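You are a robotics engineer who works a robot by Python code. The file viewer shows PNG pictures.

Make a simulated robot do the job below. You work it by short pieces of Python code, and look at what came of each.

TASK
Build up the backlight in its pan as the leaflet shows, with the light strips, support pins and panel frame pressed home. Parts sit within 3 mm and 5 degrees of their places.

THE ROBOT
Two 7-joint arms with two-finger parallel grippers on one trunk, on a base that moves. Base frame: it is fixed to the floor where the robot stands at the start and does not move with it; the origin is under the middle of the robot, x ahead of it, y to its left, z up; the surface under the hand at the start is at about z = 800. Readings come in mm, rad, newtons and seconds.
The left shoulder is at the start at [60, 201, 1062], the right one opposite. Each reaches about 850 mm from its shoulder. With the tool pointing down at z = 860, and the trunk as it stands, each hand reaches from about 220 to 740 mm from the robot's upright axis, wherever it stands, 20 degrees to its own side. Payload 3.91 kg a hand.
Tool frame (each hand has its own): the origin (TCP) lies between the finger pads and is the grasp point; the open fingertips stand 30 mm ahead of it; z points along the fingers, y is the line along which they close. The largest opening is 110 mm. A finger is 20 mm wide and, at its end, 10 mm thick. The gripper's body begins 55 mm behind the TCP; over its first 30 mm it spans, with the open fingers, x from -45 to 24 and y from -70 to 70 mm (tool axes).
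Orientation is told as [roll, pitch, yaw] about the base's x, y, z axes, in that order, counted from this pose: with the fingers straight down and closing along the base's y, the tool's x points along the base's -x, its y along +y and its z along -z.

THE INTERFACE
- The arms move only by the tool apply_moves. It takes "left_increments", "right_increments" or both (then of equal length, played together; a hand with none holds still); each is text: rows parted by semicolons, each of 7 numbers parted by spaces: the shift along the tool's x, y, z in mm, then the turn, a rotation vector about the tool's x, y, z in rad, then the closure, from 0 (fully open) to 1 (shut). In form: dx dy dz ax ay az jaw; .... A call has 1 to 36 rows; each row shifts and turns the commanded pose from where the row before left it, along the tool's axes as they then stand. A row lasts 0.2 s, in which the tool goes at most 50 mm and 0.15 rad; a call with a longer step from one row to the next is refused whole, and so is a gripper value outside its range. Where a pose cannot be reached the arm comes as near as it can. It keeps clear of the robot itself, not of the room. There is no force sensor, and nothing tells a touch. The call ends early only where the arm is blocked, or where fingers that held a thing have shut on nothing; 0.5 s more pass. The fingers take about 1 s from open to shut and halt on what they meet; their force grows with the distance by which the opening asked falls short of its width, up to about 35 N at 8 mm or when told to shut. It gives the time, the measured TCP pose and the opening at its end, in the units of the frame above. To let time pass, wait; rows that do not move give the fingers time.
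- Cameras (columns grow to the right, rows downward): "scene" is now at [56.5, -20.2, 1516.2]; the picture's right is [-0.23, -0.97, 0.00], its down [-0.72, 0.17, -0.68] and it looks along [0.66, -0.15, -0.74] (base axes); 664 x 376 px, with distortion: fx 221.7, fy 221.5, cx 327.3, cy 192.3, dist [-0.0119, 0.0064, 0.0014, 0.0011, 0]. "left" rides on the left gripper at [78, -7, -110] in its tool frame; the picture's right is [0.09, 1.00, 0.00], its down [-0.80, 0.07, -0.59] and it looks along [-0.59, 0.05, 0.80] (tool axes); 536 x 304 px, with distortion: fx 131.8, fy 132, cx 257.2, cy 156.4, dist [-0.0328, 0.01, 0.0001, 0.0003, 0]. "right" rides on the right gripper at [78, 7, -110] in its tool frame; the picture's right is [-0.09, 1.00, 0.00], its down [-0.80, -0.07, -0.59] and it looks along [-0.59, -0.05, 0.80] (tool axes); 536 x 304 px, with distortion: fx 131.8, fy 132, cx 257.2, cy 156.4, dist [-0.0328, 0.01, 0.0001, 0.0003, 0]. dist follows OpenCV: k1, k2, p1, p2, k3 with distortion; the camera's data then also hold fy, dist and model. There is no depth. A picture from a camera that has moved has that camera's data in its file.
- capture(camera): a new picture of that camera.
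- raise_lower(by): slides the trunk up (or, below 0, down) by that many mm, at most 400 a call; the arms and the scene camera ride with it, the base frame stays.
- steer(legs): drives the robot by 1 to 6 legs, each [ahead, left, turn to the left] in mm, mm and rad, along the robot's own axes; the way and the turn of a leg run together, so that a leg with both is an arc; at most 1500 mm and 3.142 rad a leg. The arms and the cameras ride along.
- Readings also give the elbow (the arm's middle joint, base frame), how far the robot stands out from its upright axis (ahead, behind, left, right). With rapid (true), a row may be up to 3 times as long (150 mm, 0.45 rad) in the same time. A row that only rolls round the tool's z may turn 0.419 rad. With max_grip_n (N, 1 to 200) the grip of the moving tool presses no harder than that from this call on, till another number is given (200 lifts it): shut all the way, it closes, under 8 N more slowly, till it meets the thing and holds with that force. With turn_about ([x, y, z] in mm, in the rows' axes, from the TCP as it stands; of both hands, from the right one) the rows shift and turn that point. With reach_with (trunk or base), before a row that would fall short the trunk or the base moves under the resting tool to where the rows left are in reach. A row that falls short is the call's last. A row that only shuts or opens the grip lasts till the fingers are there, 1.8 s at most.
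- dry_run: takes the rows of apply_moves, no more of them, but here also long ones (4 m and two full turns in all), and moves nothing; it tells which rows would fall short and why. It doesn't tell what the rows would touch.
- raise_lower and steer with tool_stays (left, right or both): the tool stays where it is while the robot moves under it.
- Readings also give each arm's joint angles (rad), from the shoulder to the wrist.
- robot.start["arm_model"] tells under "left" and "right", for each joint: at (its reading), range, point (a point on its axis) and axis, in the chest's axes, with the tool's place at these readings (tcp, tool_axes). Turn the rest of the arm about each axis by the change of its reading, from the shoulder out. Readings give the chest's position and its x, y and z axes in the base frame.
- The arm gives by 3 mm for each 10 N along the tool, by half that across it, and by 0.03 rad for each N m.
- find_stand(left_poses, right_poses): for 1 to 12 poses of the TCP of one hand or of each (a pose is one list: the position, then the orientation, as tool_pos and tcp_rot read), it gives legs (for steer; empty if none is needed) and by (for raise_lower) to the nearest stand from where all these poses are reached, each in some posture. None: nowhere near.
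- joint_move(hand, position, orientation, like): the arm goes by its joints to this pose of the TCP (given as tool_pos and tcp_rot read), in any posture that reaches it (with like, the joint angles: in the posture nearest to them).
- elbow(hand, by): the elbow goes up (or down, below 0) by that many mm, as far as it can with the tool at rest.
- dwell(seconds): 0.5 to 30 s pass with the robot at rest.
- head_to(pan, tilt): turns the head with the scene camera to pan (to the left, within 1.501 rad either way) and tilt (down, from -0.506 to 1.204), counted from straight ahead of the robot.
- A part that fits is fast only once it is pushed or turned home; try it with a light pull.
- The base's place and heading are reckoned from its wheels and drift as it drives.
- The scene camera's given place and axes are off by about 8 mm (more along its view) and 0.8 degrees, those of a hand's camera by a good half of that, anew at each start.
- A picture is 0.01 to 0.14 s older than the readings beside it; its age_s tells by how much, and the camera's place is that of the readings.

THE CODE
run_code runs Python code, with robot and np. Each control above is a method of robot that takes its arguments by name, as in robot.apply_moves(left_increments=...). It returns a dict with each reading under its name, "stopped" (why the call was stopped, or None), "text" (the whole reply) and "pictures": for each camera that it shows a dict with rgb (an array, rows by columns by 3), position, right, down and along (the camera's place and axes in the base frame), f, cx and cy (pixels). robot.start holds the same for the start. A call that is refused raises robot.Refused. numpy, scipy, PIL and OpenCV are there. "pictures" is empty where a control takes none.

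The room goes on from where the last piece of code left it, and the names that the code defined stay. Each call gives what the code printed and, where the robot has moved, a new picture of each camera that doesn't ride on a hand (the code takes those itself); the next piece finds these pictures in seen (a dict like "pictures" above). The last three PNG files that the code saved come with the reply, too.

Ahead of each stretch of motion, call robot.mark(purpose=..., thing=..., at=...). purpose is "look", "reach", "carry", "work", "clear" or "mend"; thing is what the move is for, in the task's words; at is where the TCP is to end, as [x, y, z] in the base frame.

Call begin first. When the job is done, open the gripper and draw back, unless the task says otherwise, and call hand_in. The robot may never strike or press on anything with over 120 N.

Request:
begin()

```text
The code runs in /workdir/runs/start0.
time: 0.0
left_tool_pos: [434.6, 101.4, 1109.5]
left_tcp_rot: [0.0, 0.0, -0.002]
left_width: 109.9
left_joint angles: [-0.438, 0.37, 0.019, 1.566, -0.326, 1.375, 0.548]
left_elbow: [172.2, 259.2, 1376.3]
right_tool_pos: [390.7, -217.1, 1165.9]
right_tcp_rot: [-0.002, 0.001, 0.0]
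right_width: 109.8
right_joint angles: [-0.021, 0.096, 0.279, 1.607, -0.361, 1.552, 0.326]
right_elbow: [90.7, -314.1, 1379.3]
trunk travel left (down, up): [-506.0, 84.0]
robot x, y, heading: [-0.0, -2.5, 0.0]
stands out: [485.0, 287.0, 332.0, 388.0]
chest position: [2.2, 0.3, 1060.9]
chest axes: [[1.0, 0.0, -0.0015], [0.0, 1.0, 0.0003], [0.0015, -0.0003, 1.0]]
head pan, tilt: [-0.23, 0.824]
at 0 s; pictures: scene
```

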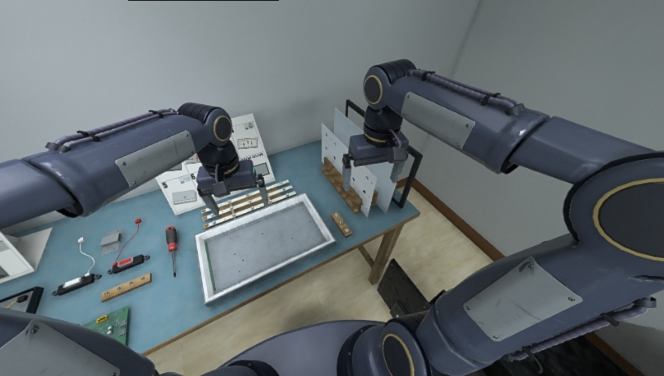

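```python
from PIL import Image
import cv2, json
def save(p,name,s=2,crop=None):
    im=Image.fromarray(p['rgb'])
    if crop: im=im.crop(crop)
    im=im.resize((int(im.width*s),int(im.height*s)),Image.LANCZOS); im.save(name)
P={}
for c in ['scene','left','right']:
    r=robot.capture(camera=c); P[c]=r['pictures'][c]; save(P[c],c+'.png',3)
    print({k:v for k,v in P[c].items() if k!='rgb'})
print(r['text'])
print(robot.start['arm_model'])
print(r.keys())
```

```text
{'position': array([  56.5,  -20.2, 1516.2]), 'right': array([-2.280e-01, -9.737e-01,  1.000e-04]), 'down': array([-0.7158,  0.1676, -0.6779]), 'along': array([ 0.66  , -0.1546, -0.7352]), 'f': 221.7, 'cx': 327.3, 'cy': 192.3, 'fy': 221.5, 'dist': array([-0.0119,  0.0064,  0.0014,  0.0011,  0.    ]), 'model': 'radial', 'age_s': 0.025}
{'position': array([ 355.6,   95.4, 1220.7]), 'right': array([-8.710e-02,  9.962e-01, -4.000e-04]), 'down': array([0.8022, 0.0704, 0.5929]), 'along': array([ 0.5906,  0.0513, -0.8053]), 'f': 131.8, 'cx': 257.2, 'cy': 156.4, 'fy': 132.0, 'dist': array([-0.0328,  0.01  ,  0.0001,  0.0003,  0.    ]), 'model': 'radial', 'age_s': 0.04}
{'position': array([ 311.6, -209.1, 1276.4]), 'right': array([ 0.0876,  0.9962, -0.0027]), 'down': array([ 0.8014, -0.0689,  0.5941]), 'along': array([ 0.5916, -0.0541, -0.8044]), 'f': 131.8, 'cx': 257.2, 'cy': 156.4, 'fy': 132.0, 'dist': array([-0.0328,  0.01  ,  0.0001,  0.0003,  0.    ]), 'model': 'radial', 'age_s': 0.03}
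taken
{'left': {'at': [-0.43843, 0.37018, 0.01902, 1.56556, -0.32655, 1.37549, 0.54751], 'range': [[-2.25147, 2.25147], [-1.46608, 2.05949], [-2.56563, 2.56563], [0.03491, 2.6529], [-2.86234, 2.86234], [-2.00713, 2.00713], [-3.00197, 3.00197]], 'point': [[58.6, 146.5, -150.9], [58.4, 201.7, 0.3], [91.5, 219.5, 94.4], [168.7, 261.1, 314.2], [252.3, 210.1, 295.1], [430.1, 101.7, 254.3], [430.2, 101.7, 184.3]], 'axis': [[-0.0014, 0.3432, 0.9393], [0.425, 0.8504, -0.3101], [-0.3261, -0.1757, -0.9289], [0.4409, 0.8409, -0.3139], [-0.8379, 0.511, 0.1919], [0.5208, 0.8537, 0.001], [-0.0024, 0.0003, 1.0]], 'slides': [False, False, False, False, False, False, False], 'tcp': [430.6, 101.6, 49.3], 'tool_axes': [[-1.0, 0.0004, -0.0024], [0.0004, 1.0, -0.0003], [0.0024, -0.0003, -1.0]]}, 'right': {'at': [-0.02077, 0.09564, 0.27873, 1.60745, -0.36198, 1.55212, 0.3262], 'range': [[-2.25147, 2.25147], [-1.46608, 2.05949], [-2.56563, 2.56563], [0.03491, 2.6529], [-2.86234, 2.86234], [-2.00713, 2.00713], [-3.00197, 3.00197]], 'point': [[58.6, -146.0, -150.8], [58.4, -201.1, 0.4], [68.0, -235.5, 95.3], [90.2, -315.7, 316.7], [184.8, -283.7, 314.9], [385.7, -215.7, 311.1], [385.8, -215.8, 241.1]], 'axis': [[0.0014, 0.3426, -0.9395], [-0.0213, 0.9393, 0.3425], [0.094, -0.3392, 0.936], [-0.2943, 0.8887, 0.3516], [0.947, 0.3208, -0.0181], [-0.3209, 0.9471, -0.0027], [0.0015, -0.0023, -1.0]], 'slides': [False, False, False, False, False, False, False], 'tcp': [386.0, -216.1, 106.1], 'tool_axes': [[-1.0, -0.0005, -0.0015], [-0.0005, 1.0, -0.0023], [0.0015, -0.0023, -1.0]]}}
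dict_keys(['stopped', 'text', 'taken', 'pictures'])
at 0 s; pictures: scene.png, left.png, right.png
```

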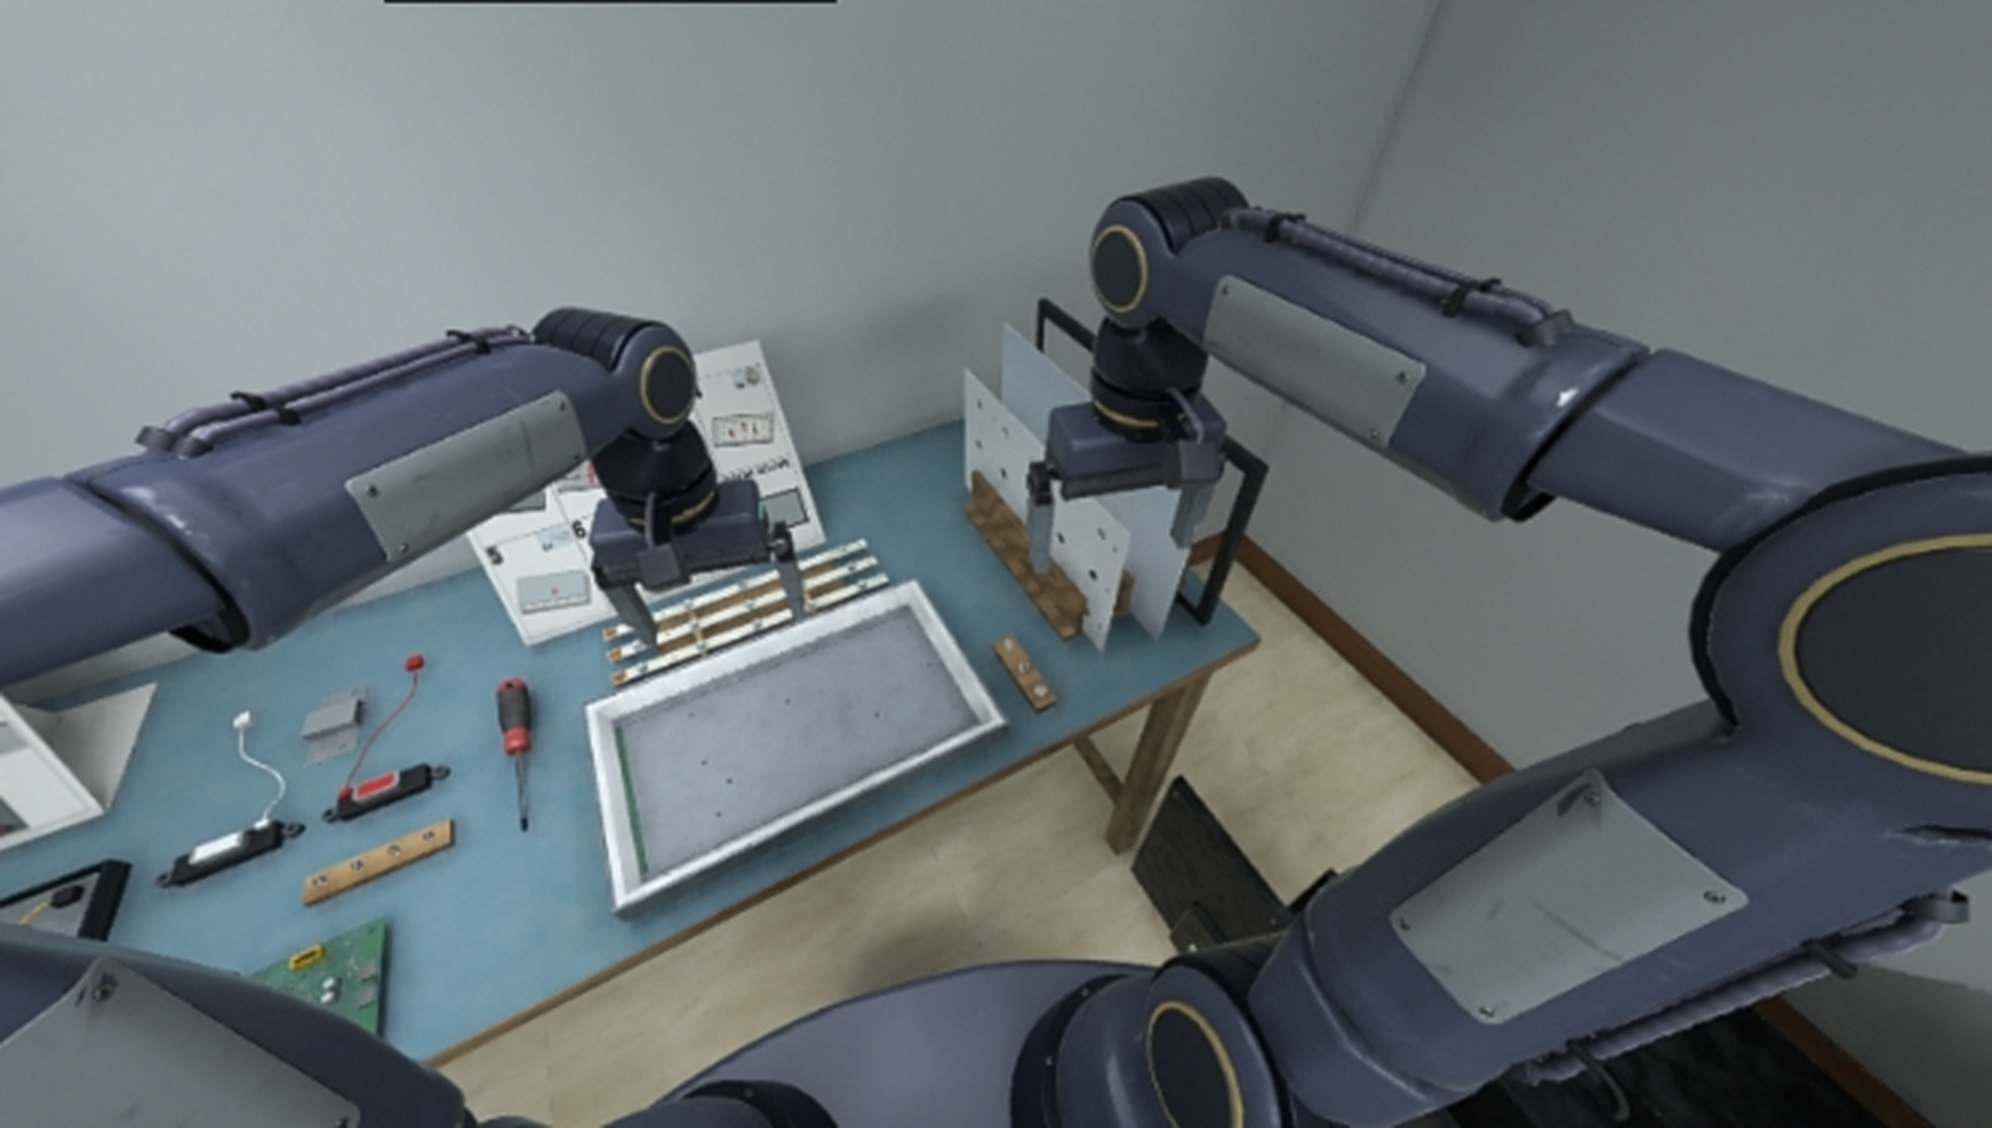

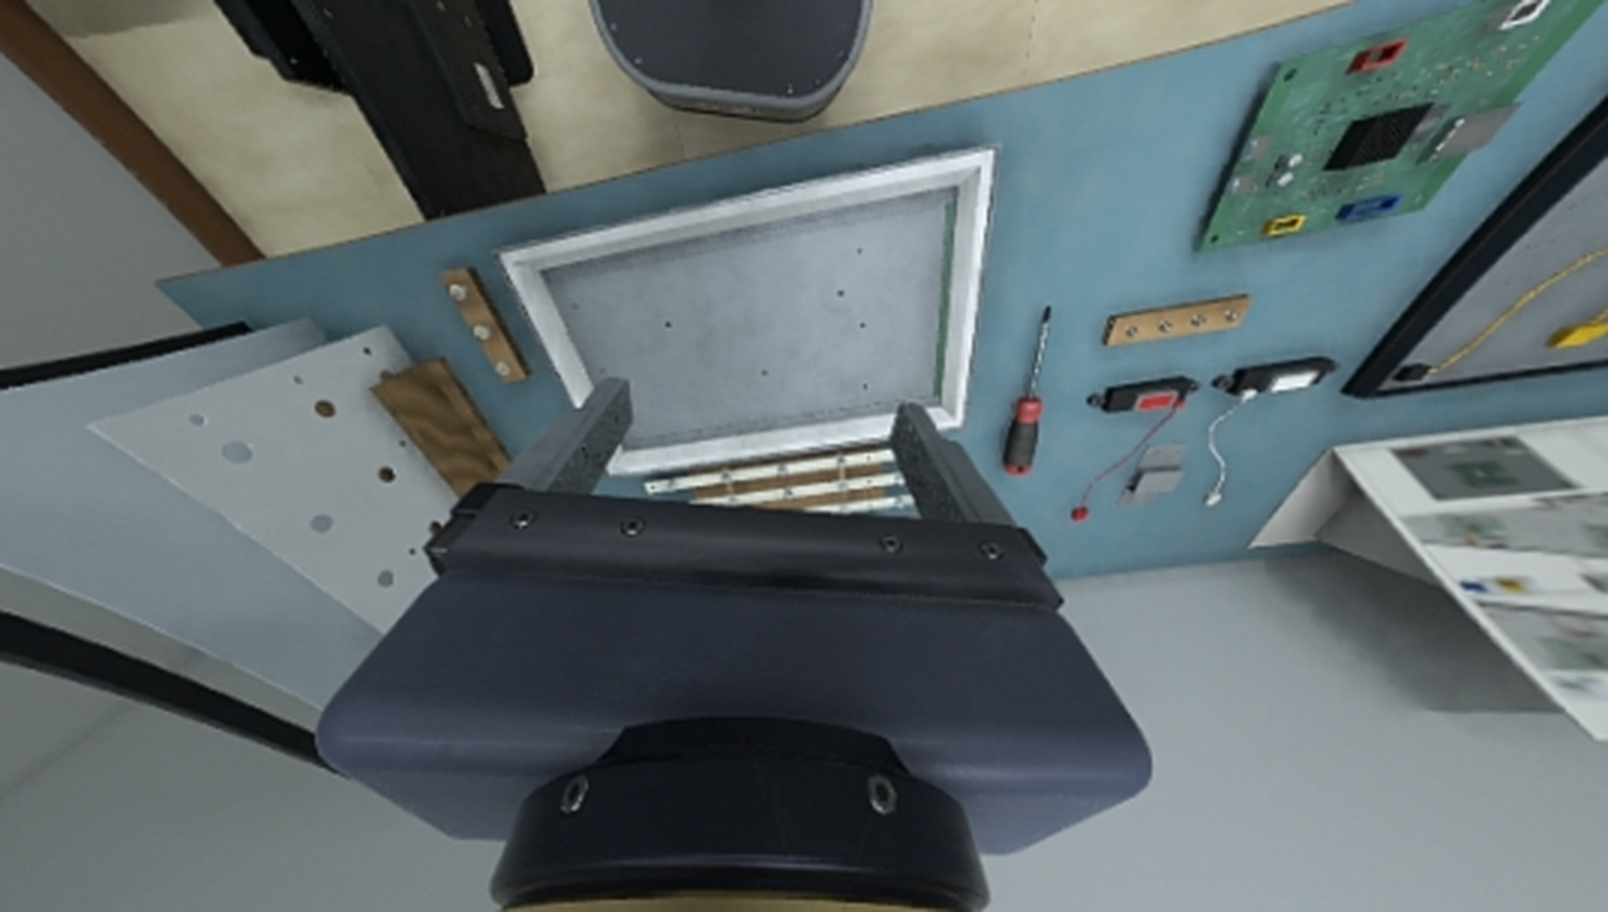

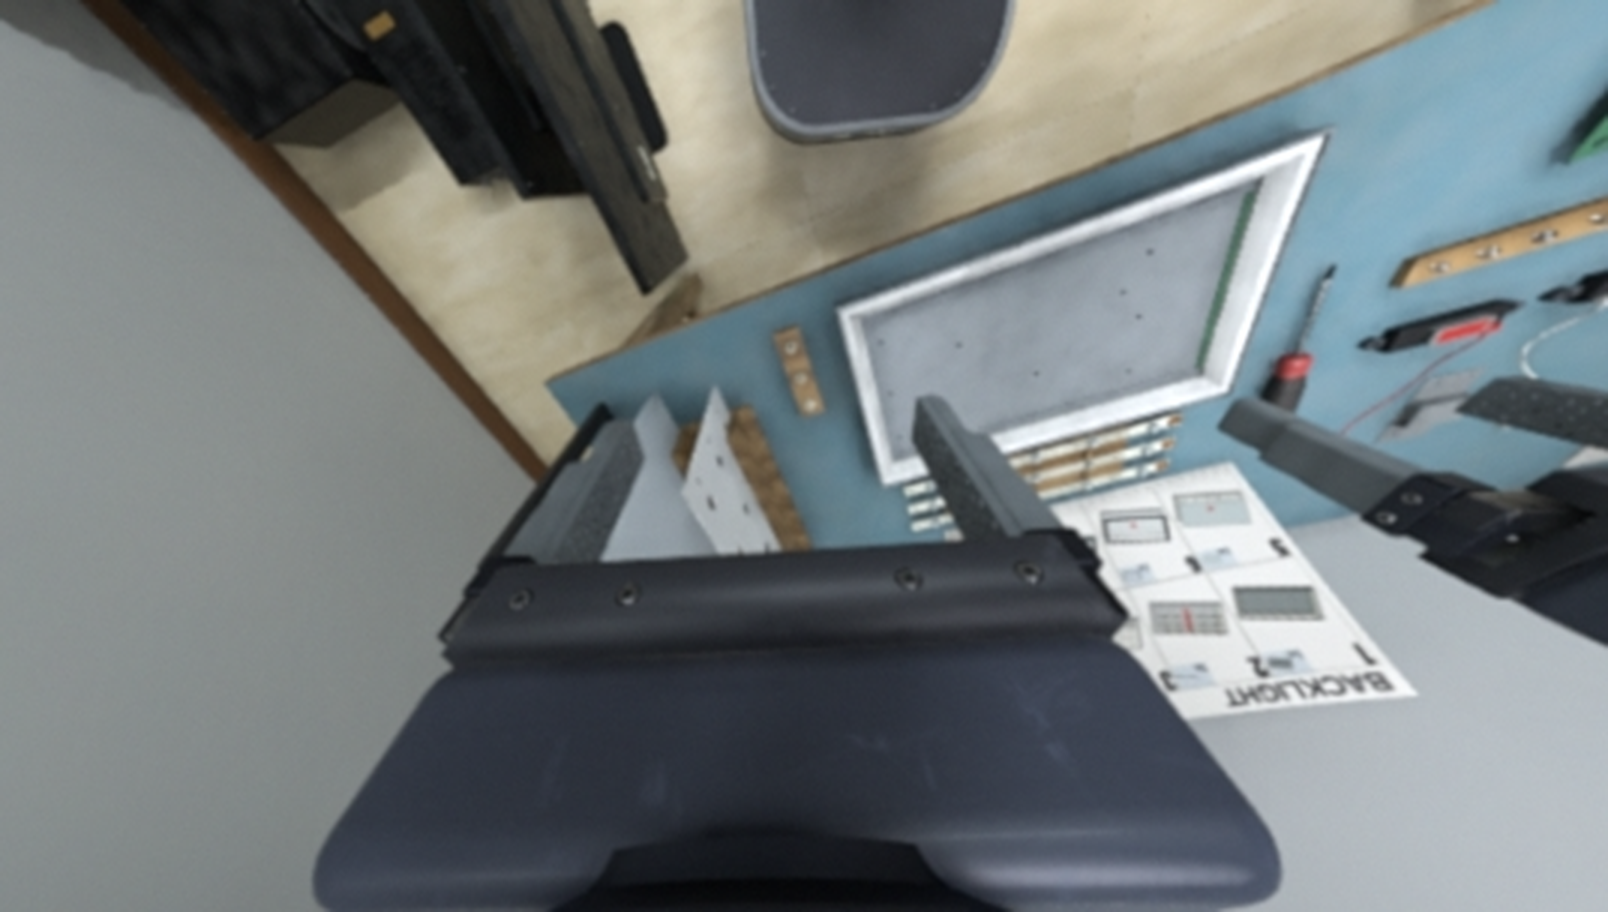

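```python
from scipy.spatial.transform import Rotation as Rot
from scipy.optimize import least_squares
np.set_printoptions(precision=2,suppress=True,linewidth=150)
def camR(p): 
    R=np.array([p['right'],p['down'],p['along']]).T
    u,s,vt=np.linalg.svd(R); return u@vt
def Kof(p): return np.array([[p['f'],0,p['cx']],[0,p['fy'],p['cy']],[0,0,1.]])
def proj(p,X):
    X=np.asarray(X,float); sh=X.shape[:-1]
    c=(X.reshape(-1,3)-p['position'])@camR(p)
    z=np.maximum(c[:,2],1e-3); x=c[:,0]/z; y=c[:,1]/z
    k1,k2,p1,p2,k3=p['dist']; r2=x*x+y*y; d=1+k1*r2+k2*r2*r2
    xd=x*d+2*p1*x*y+p2*(r2+2*x*x); yd=y*d+p1*(r2+2*y*y)+2*p2*x*y
    return np.stack([p['f']*xd+p['cx'],p['fy']*yd+p['cy']],-1).reshape(sh+(2,))
def ray(p,uv):
    n=cv2.undistortPointsIter(np.array(uv,float).reshape(-1,1,2),Kof(p),np.array(p['dist']),None,None,(3,100,1e-9)).reshape(-1,2)
    d=np.c_[n,np.ones(len(n))]@camR(p).T
    return np.squeeze(d/np.linalg.norm(d,axis=1,keepdims=True))
def onz(p,uv,z):
    d=np.atleast_2d(ray(p,uv)); t=(z-p['position'][2])/d[:,2]
    return np.squeeze(p['position']+d*t[:,None])
def tri(obs):
    A=np.zeros((3,3));b=np.zeros(3)
    for p,uv in obs:
        d=ray(p,uv);M=np.eye(3)-np.outer(d,d);A+=M;b+=M@p['position']
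    X=np.linalg.solve(A,b)
    return X,[np.round(proj(p,X)-uv,1) for p,uv in obs]
def U(x,y,s=3,o=(0,0)): return np.array([(x+.5)/s-.5+o[0],(y+.5)/s-.5+o[1]])
def planeview(p,O,eu,ev,ur,vr,res=2):
    us=np.arange(ur[0],ur[1],1/res); vs=np.arange(vr[0],vr[1],1/res)
    X=np.asarray(O,float)+us[None,:,None]*np.asarray(eu,float)+vs[:,None,None]*np.asarray(ev,float)
    uv=proj(p,X).astype(np.float32)
    return cv2.remap(p['rgb'],uv[...,0],uv[...,1],cv2.INTER_CUBIC)
def ortho(p,z,xr,yr,res=2,grid=50):
    im=planeview(p,[0,0,z],[0,-1,0],[-1,0,0],(-yr[1],-yr[0]),(-xr[1],-xr[0]),res).copy()
    if grid:
        for x in range(int(np.ceil(xr[0]/grid)*grid),int(xr[1]),grid):
            v=int((xr[1]-x)*res); cv2.line(im,(0,v),(12,v),(255,255,0),1); cv2.putText(im,str(x),(14,v+4),0,.4,(255,255,0),1)
            for y in range(int(np.ceil(yr[0]/grid)*grid),int(yr[1]),grid):
                cv2.circle(im,(int((yr[1]-y)*res),v),1,(255,0,0),-1)
        for y in range(int(np.ceil(yr[0]/grid)*grid),int(yr[1]),grid):
            u=int((yr[1]-y)*res); cv2.line(im,(u,0),(u,12),(255,255,0),1); cv2.putText(im,str(y),(u-12,24),0,.4,(255,255,0),1)
    return im
S,L,Rr=P['scene'],P['left'],P['right']
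for nm,a,b,c in [('pan near left',(617,911),(996,146),(1330,131)),('pan near right',(1006,722),(497,250),(837,310)),('pan far left',(585,705),(961,428),(1227,393)),('pan far right',(916,580),(607,472),(884,485)),('hole',(877,715),(668,324),(959,345)),('hole',(787,701),(765,373),(1036,373)),('hole',(729,780),(841,293),(1123,292)),('table corner',(1260,638),(155,283),(546,383)),('refl top near',(1131,535),(88,427),(682,490)),('refl bottom near',(1102,651),(386,326),(716,386))]:
    print(nm,*tri([(S,U(*a)),(L,U(*b)),(Rr,U(*c))]))
print('leaf bl',*tri([(S,U(527,645)),(Rr,U(1231,463))]))
Image.fromarray(ortho(S,800,(200,950),(-600,500),1.5)).save('o1.png')
Image.fromarray(ortho(L,800,(200,950),(-600,500),1.5)).save('o2.png')
```

```text
pan near left [319.32 265.76 840.69] [array([2.8, 1.1]), array([1.5, 1.5]), array([2.1, 0.1])]
pan near right [ 430.18 -143.29  835.24] [array([2.3, 2.1]), array([-0.2,  3.3]), array([ 2.5, -0. ])]
pan far left [568.38 335.99 833.29] [array([2.4, 1.6]), array([1.6, 1.8]), array([0.5, 0.2])]
pan far right [668.   -79.01 841.13] [array([2.3, 1.7]), array([0.5, 3. ]), array([ 1.3, -0.6])]
hole [486.59   1.37 816.76] [array([2.1, 1.6]), array([0.3, 2.2]), array([1.8, 0. ])]
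hole [531.01 104.69 815.24] [array([2.4, 1.8]), array([0.7, 2.1]), array([1.6, 0.2])]
hole [440.89 171.   818.4 ] [array([2.5, 1.6]), array([0.8, 2. ]), array([1.9, 0.3])]
table corner [ 493.38 -508.62  807.46] [array([1.8, 1.5]), array([-1.9,  2.4]), array([ 2.4, -0.2])]
refl top near [ 511.96 -295.95 1024.47] [array([2.4, 2.1]), array([-0.8,  3.9]), array([2.6, 0.2])]
refl bottom near [ 512.28 -291.62  819.  ] [array([1.9, 1.8]), array([-0.5,  2.7]), array([ 1.9, -0.2])]
leaf bl [711.8  451.31 802.48] [array([0.4, 1.1]), array([0.4, 1. ])]
at 0 s; pictures: o1.png, o2.png
```

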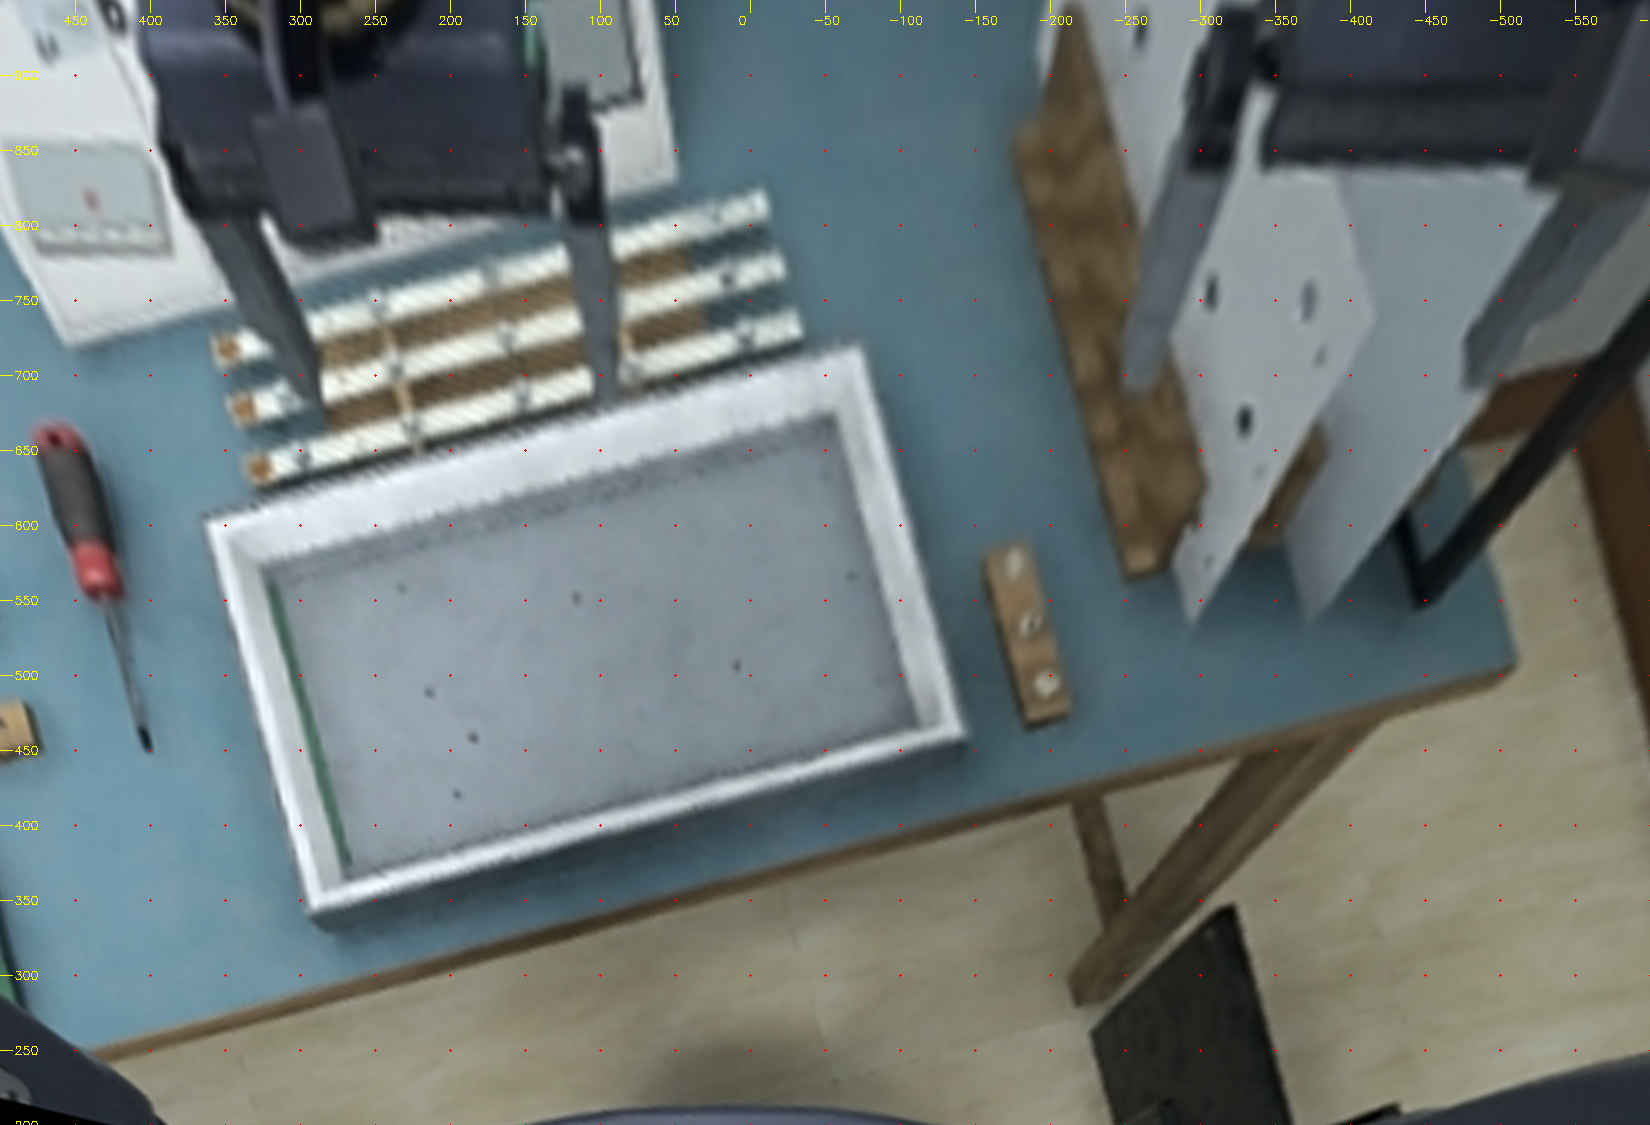

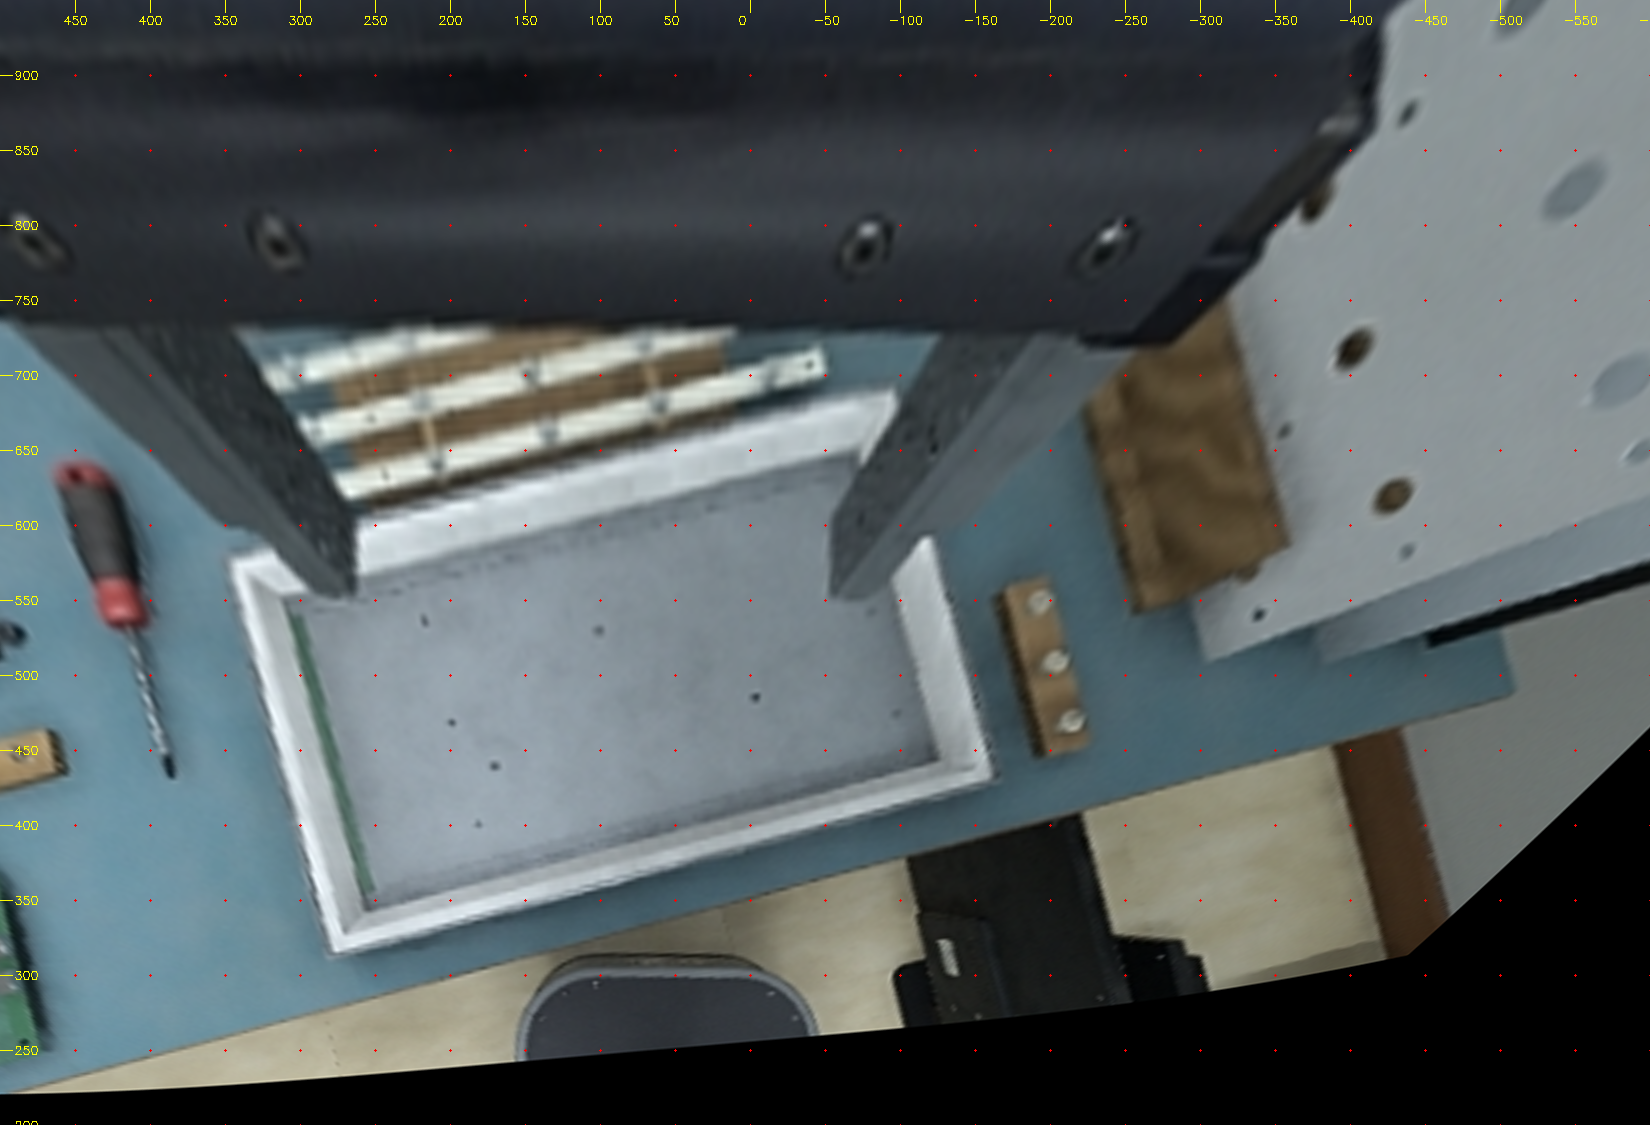

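```python
th=np.radians(15); ea=np.array([np.cos(th),np.sin(th),0]); eb=np.array([-np.sin(th),np.cos(th),0]); ez=np.array([0,0,1.])
def onplane(p,uv,O,n):
    d=ray(p,uv); t=((np.asarray(O)-p['position'])@n)/(d@n); return p['position']+d*t
BL=np.array([711.8,451.3,802.5])
TL=onplane(Rr,U(1418,694),BL,eb); print(TL,np.linalg.norm(TL-BL))
BR=onz(S,U(828,541),802.5); BLs=onz(S,U(527,645),802.5);print(BR,BLs,np.linalg.norm(BR-BLs))
TR=onplane(S,U(758,340),BR,eb); print(TR,np.linalg.norm(TR-BR))
up=(TR-BR)/np.linalg.norm(TR-BR); print(up)
a=planeview(S,BR,-eb,-up,(-440,20),(-320,20),3); 
b=planeview(Rr,BL,-eb,-(TL-BL)/np.linalg.norm(TL-BL),(-20,440),(-320,20),3)
Image.fromarray(a).save('a.png');Image.fromarray(b).save('b.png')
save(S,'c.png',8,(300,85,440,250))
print({k:v for k,v in robot.start.items() if k not in('pictures','arm_model','text')})
```

```text
[ 850.14  488.37 1063.51] 297.7263492582388
[827.11  44.46 802.5 ] [718.25 453.99 802.5 ] 423.7548964438913
[ 993.37   89.01 1053.72] 304.5355561111629
[0.55 0.15 0.82]
{'stopped': None, 'time': 0.0, 'left_tool_pos': [434.6, 101.4, 1109.5], 'left_tcp_rot': [0.0, 0.0, -0.002], 'left_width': 109.9, 'left_joint angles': [-0.438, 0.37, 0.019, 1.566, -0.326, 1.375, 0.548], 'left_elbow': [172.2, 259.2, 1376.3], 'right_tool_pos': [390.7, -217.1, 1165.9], 'right_tcp_rot': [-0.002, 0.001, 0.0], 'right_width': 109.8, 'right_joint angles': [-0.021, 0.096, 0.279, 1.607, -0.361, 1.552, 0.326], 'right_elbow': [90.7, -314.1, 1379.3], 'trunk travel left (down, up)': [-506.0, 84.0], 'robot x, y, heading': [-0.0, -2.5, 0.0], 'stands out': [485.0, 287.0, 332.0, 388.0], 'chest position': [2.2, 0.3, 1060.9], 'chest axes': [[1.0, 0.0, -0.0015], [0.0, 1.0, 0.0003], [0.0015, -0.0003, 1.0]], 'head pan, tilt': [-0.23, 0.824]}
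at 0 s; pictures: a.png, b.png, c.png
```

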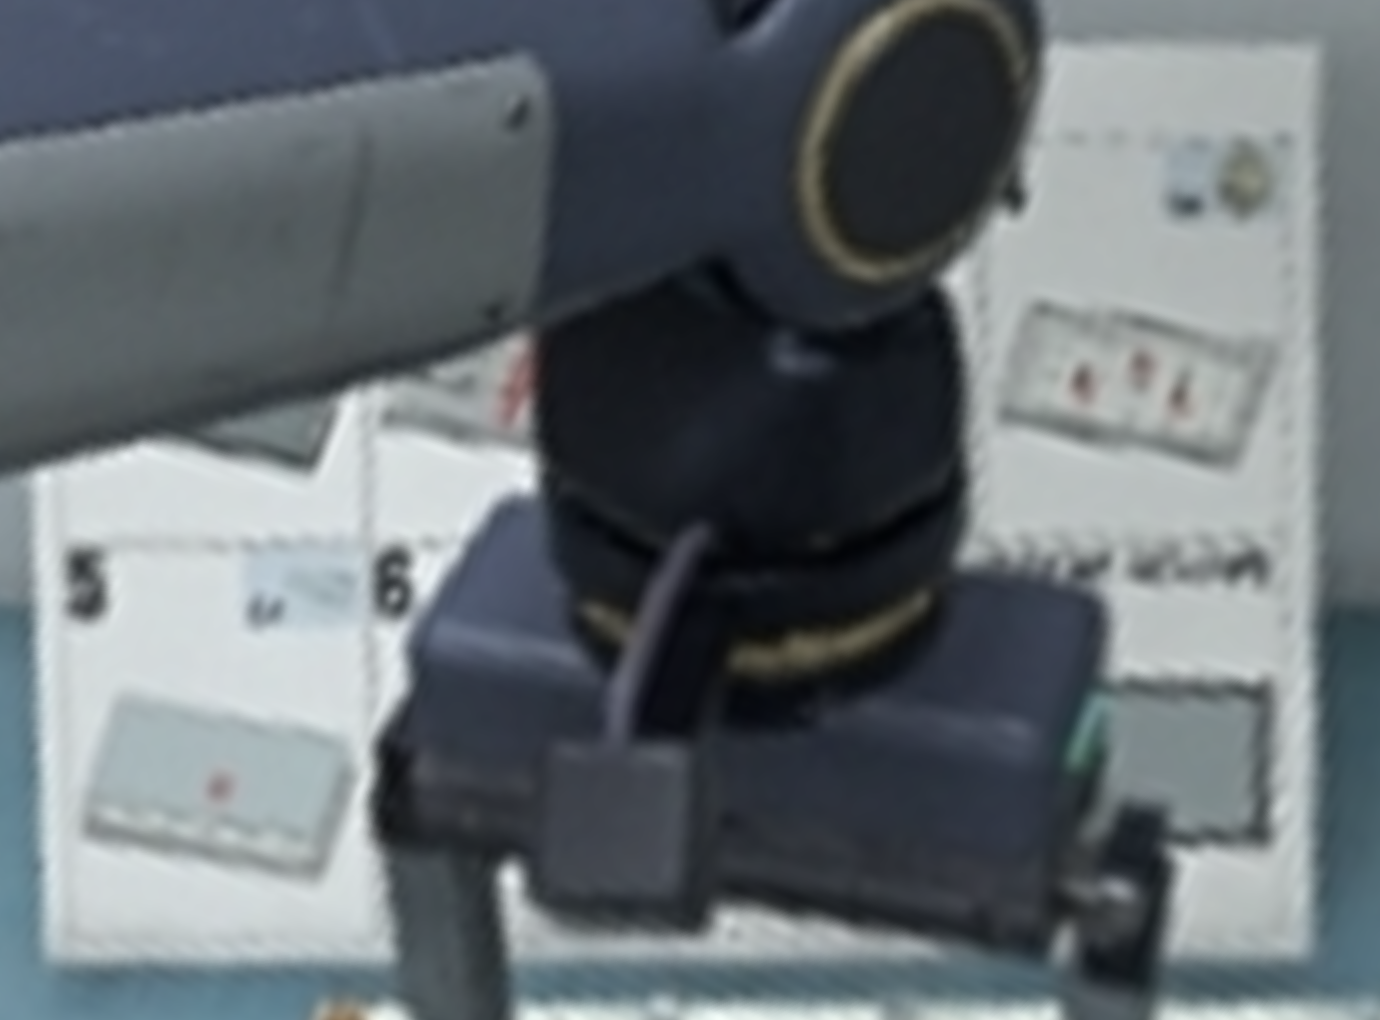

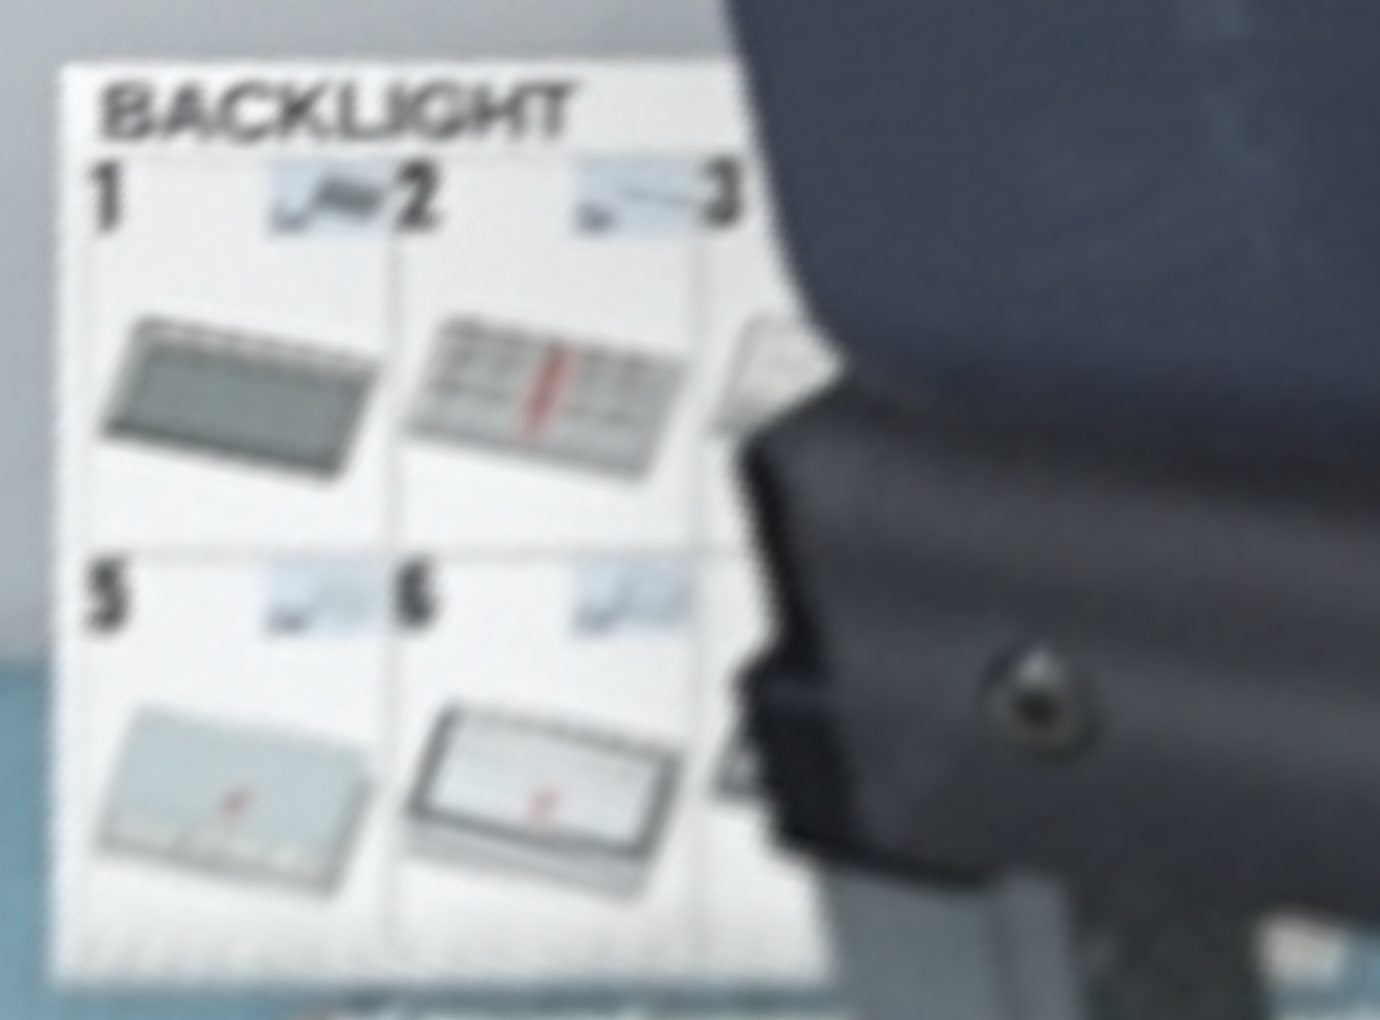

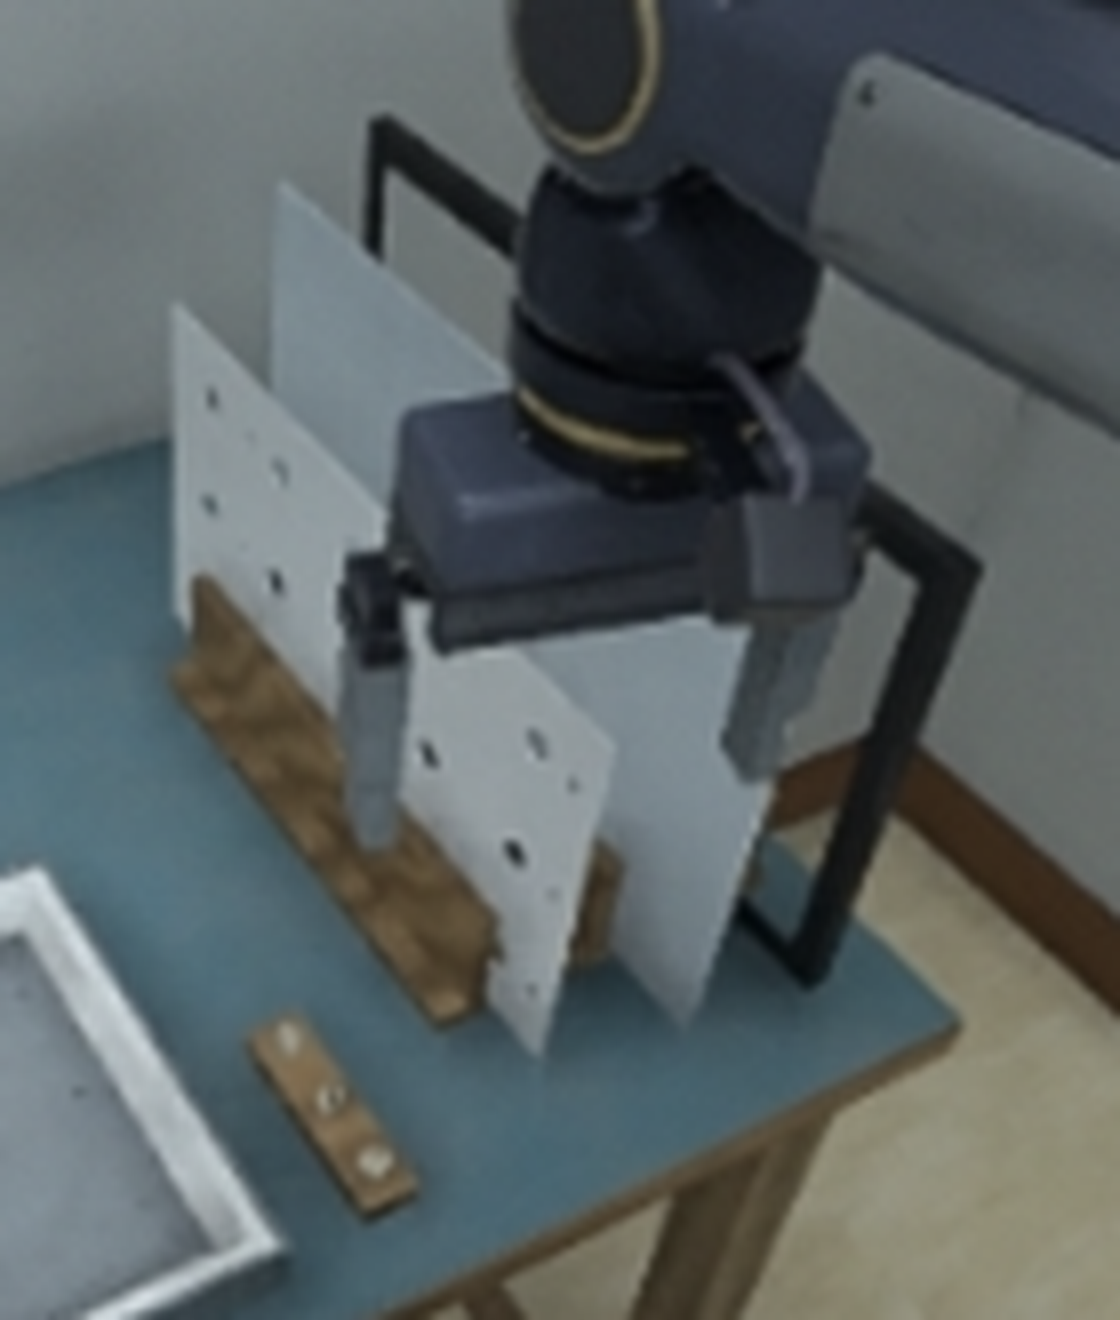

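```python
R0=np.diag([-1.,1,-1])
def rpy2R(r): return Rot.from_euler('xyz',r).as_matrix()@R0
def R2rpy(R): return Rot.from_matrix(R@R0.T).as_euler('xyz')
def ab(X): X=np.asarray(X); return np.stack([X@ea,X@eb,X@ez],-1)
def W(a,b,z): return a*ea+b*eb+z*ez
print('black',tri([(S,U(1181,777)),(Rr,U(646,294))]))
for uv in [(688,260),(665,140),(620,25),(580,0)]: print('black floor',onz(Rr,U(*uv),0))
print('base',tri([(L,U(740,98)),(Rr,U(880,122))]))
for uv in [(750,40),(770,110),(880,140),(990,90),(1015,10)]: print('base',onz(Rr,U(*uv),250))
print('leg',onz(S,U(1118,850),0), ab(onz(S,U(1118,850),0)))
for yaw in (-75,105):
    ps=[list(W(a,-30,z))+[0,0,np.radians(yaw)] for a,z in [(760,840),(760,900),(440,840)]]
    print(robot.find_stand(left_poses=ps)['text'])
```

```text
black (array([ 459.86, -450.21,  508.9 ]), [array([1.5, 0.1]), array([1.3, 0.4])])
black floor [ 474.12 -473.64    0.  ]
black floor [ 199.65 -474.7     0.  ]
black floor [  -4.89 -526.22    0.  ]
black floor [ -48.15 -601.15    0.  ]
base (array([227.  ,  20.27, 195.14]), [array([-0. ,  0.1]), array([ 0. , -0.1])])
base [  96.63 -234.41  250.  ]
base [ 195.28 -206.9   250.  ]
base [259.91  10.4  250.  ]
base [201.89 215.38 250.  ]
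base [101.57 234.43 250.  ]
leg [ 536.54 -444.91    0.  ] [ 403.11 -568.62    0.  ]
legs: [[300.0, 0.0, 0.0]]
by: -300.0
legs: [[300.0, 0.0, 0.0]]
by: -300.0
at 0 s; pictures: scene
```

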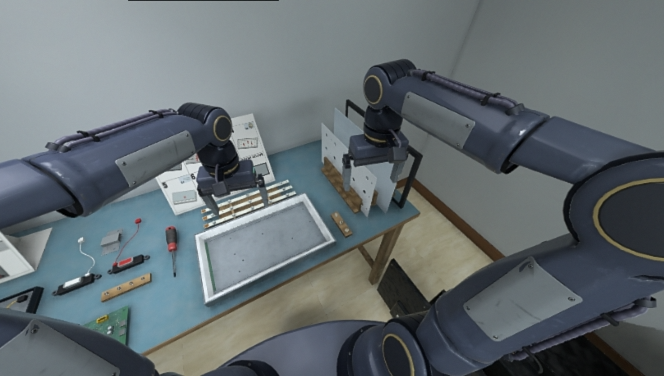

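```python
LOG=[]; ST=dict(robot.start)
def upd(r):
    for k,v in r.items():
        if k not in('pictures',): ST[k]=v
def pose(h): return np.array(ST[h+'_tool_pos']),rpy2R(ST[h+'_tcp_rot'])
def cap(c,name=None):
    p=dict(robot.capture(camera=c)['pictures'][c]); p['cam']=c; p['st']={k:v for k,v in ST.items() if k not in('text','arm_model','pictures')}
    if name: P[name]=p
    return p
for c in ['scene','left','right']:
    P[c]=dict(P[c]);P[c]['cam']=c;P[c]['st']={k:v for k,v in ST.items() if k not in('text','arm_model','pictures')}
robot.mark(purpose='reach',thing='light strips',at=list(W(545,-9,1110)))
r=robot.steer(legs=[[124,-92,0.262]]); upd(r); print(r['text'])
for c in ['scene','left','right']:
    save(cap(c,c[0].upper()+'1'),c+'.png',3)
```

```text
time: 1.7
left_tool_pos: [524.6, 139.5, 1108.8]
left_tcp_rot: [0.001, 0.002, 0.272]
left_width: 109.9
left_joint angles: [-0.438, 0.372, 0.019, 1.564, -0.326, 1.377, 0.548]
left_elbow: [230.0, 222.5, 1375.3]
right_tool_pos: [567.0, -180.7, 1167.0]
right_tcp_rot: [-0.001, 0.004, 0.271]
right_width: 109.8
right_joint angles: [-0.021, 0.098, 0.279, 1.604, -0.361, 1.555, 0.325]
right_elbow: [308.6, -353.6, 1376.9]
trunk travel left (down, up): [-506.0, 84.0]
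robot x, y, heading: [132.9, -77.9, 0.266]
stands out: [486.0, 287.0, 331.0, 388.0]
chest position: [135.0, -75.5, 1061.7]
chest axes: [[0.9631, 0.2693, -0.0019], [-0.2693, 0.9631, 0.0004], [0.0019, 0.0001, 1.0]]
head pan, tilt: [-0.23, 0.824]
at 2 s; pictures: scene, scene.png, left.png, right.png
```

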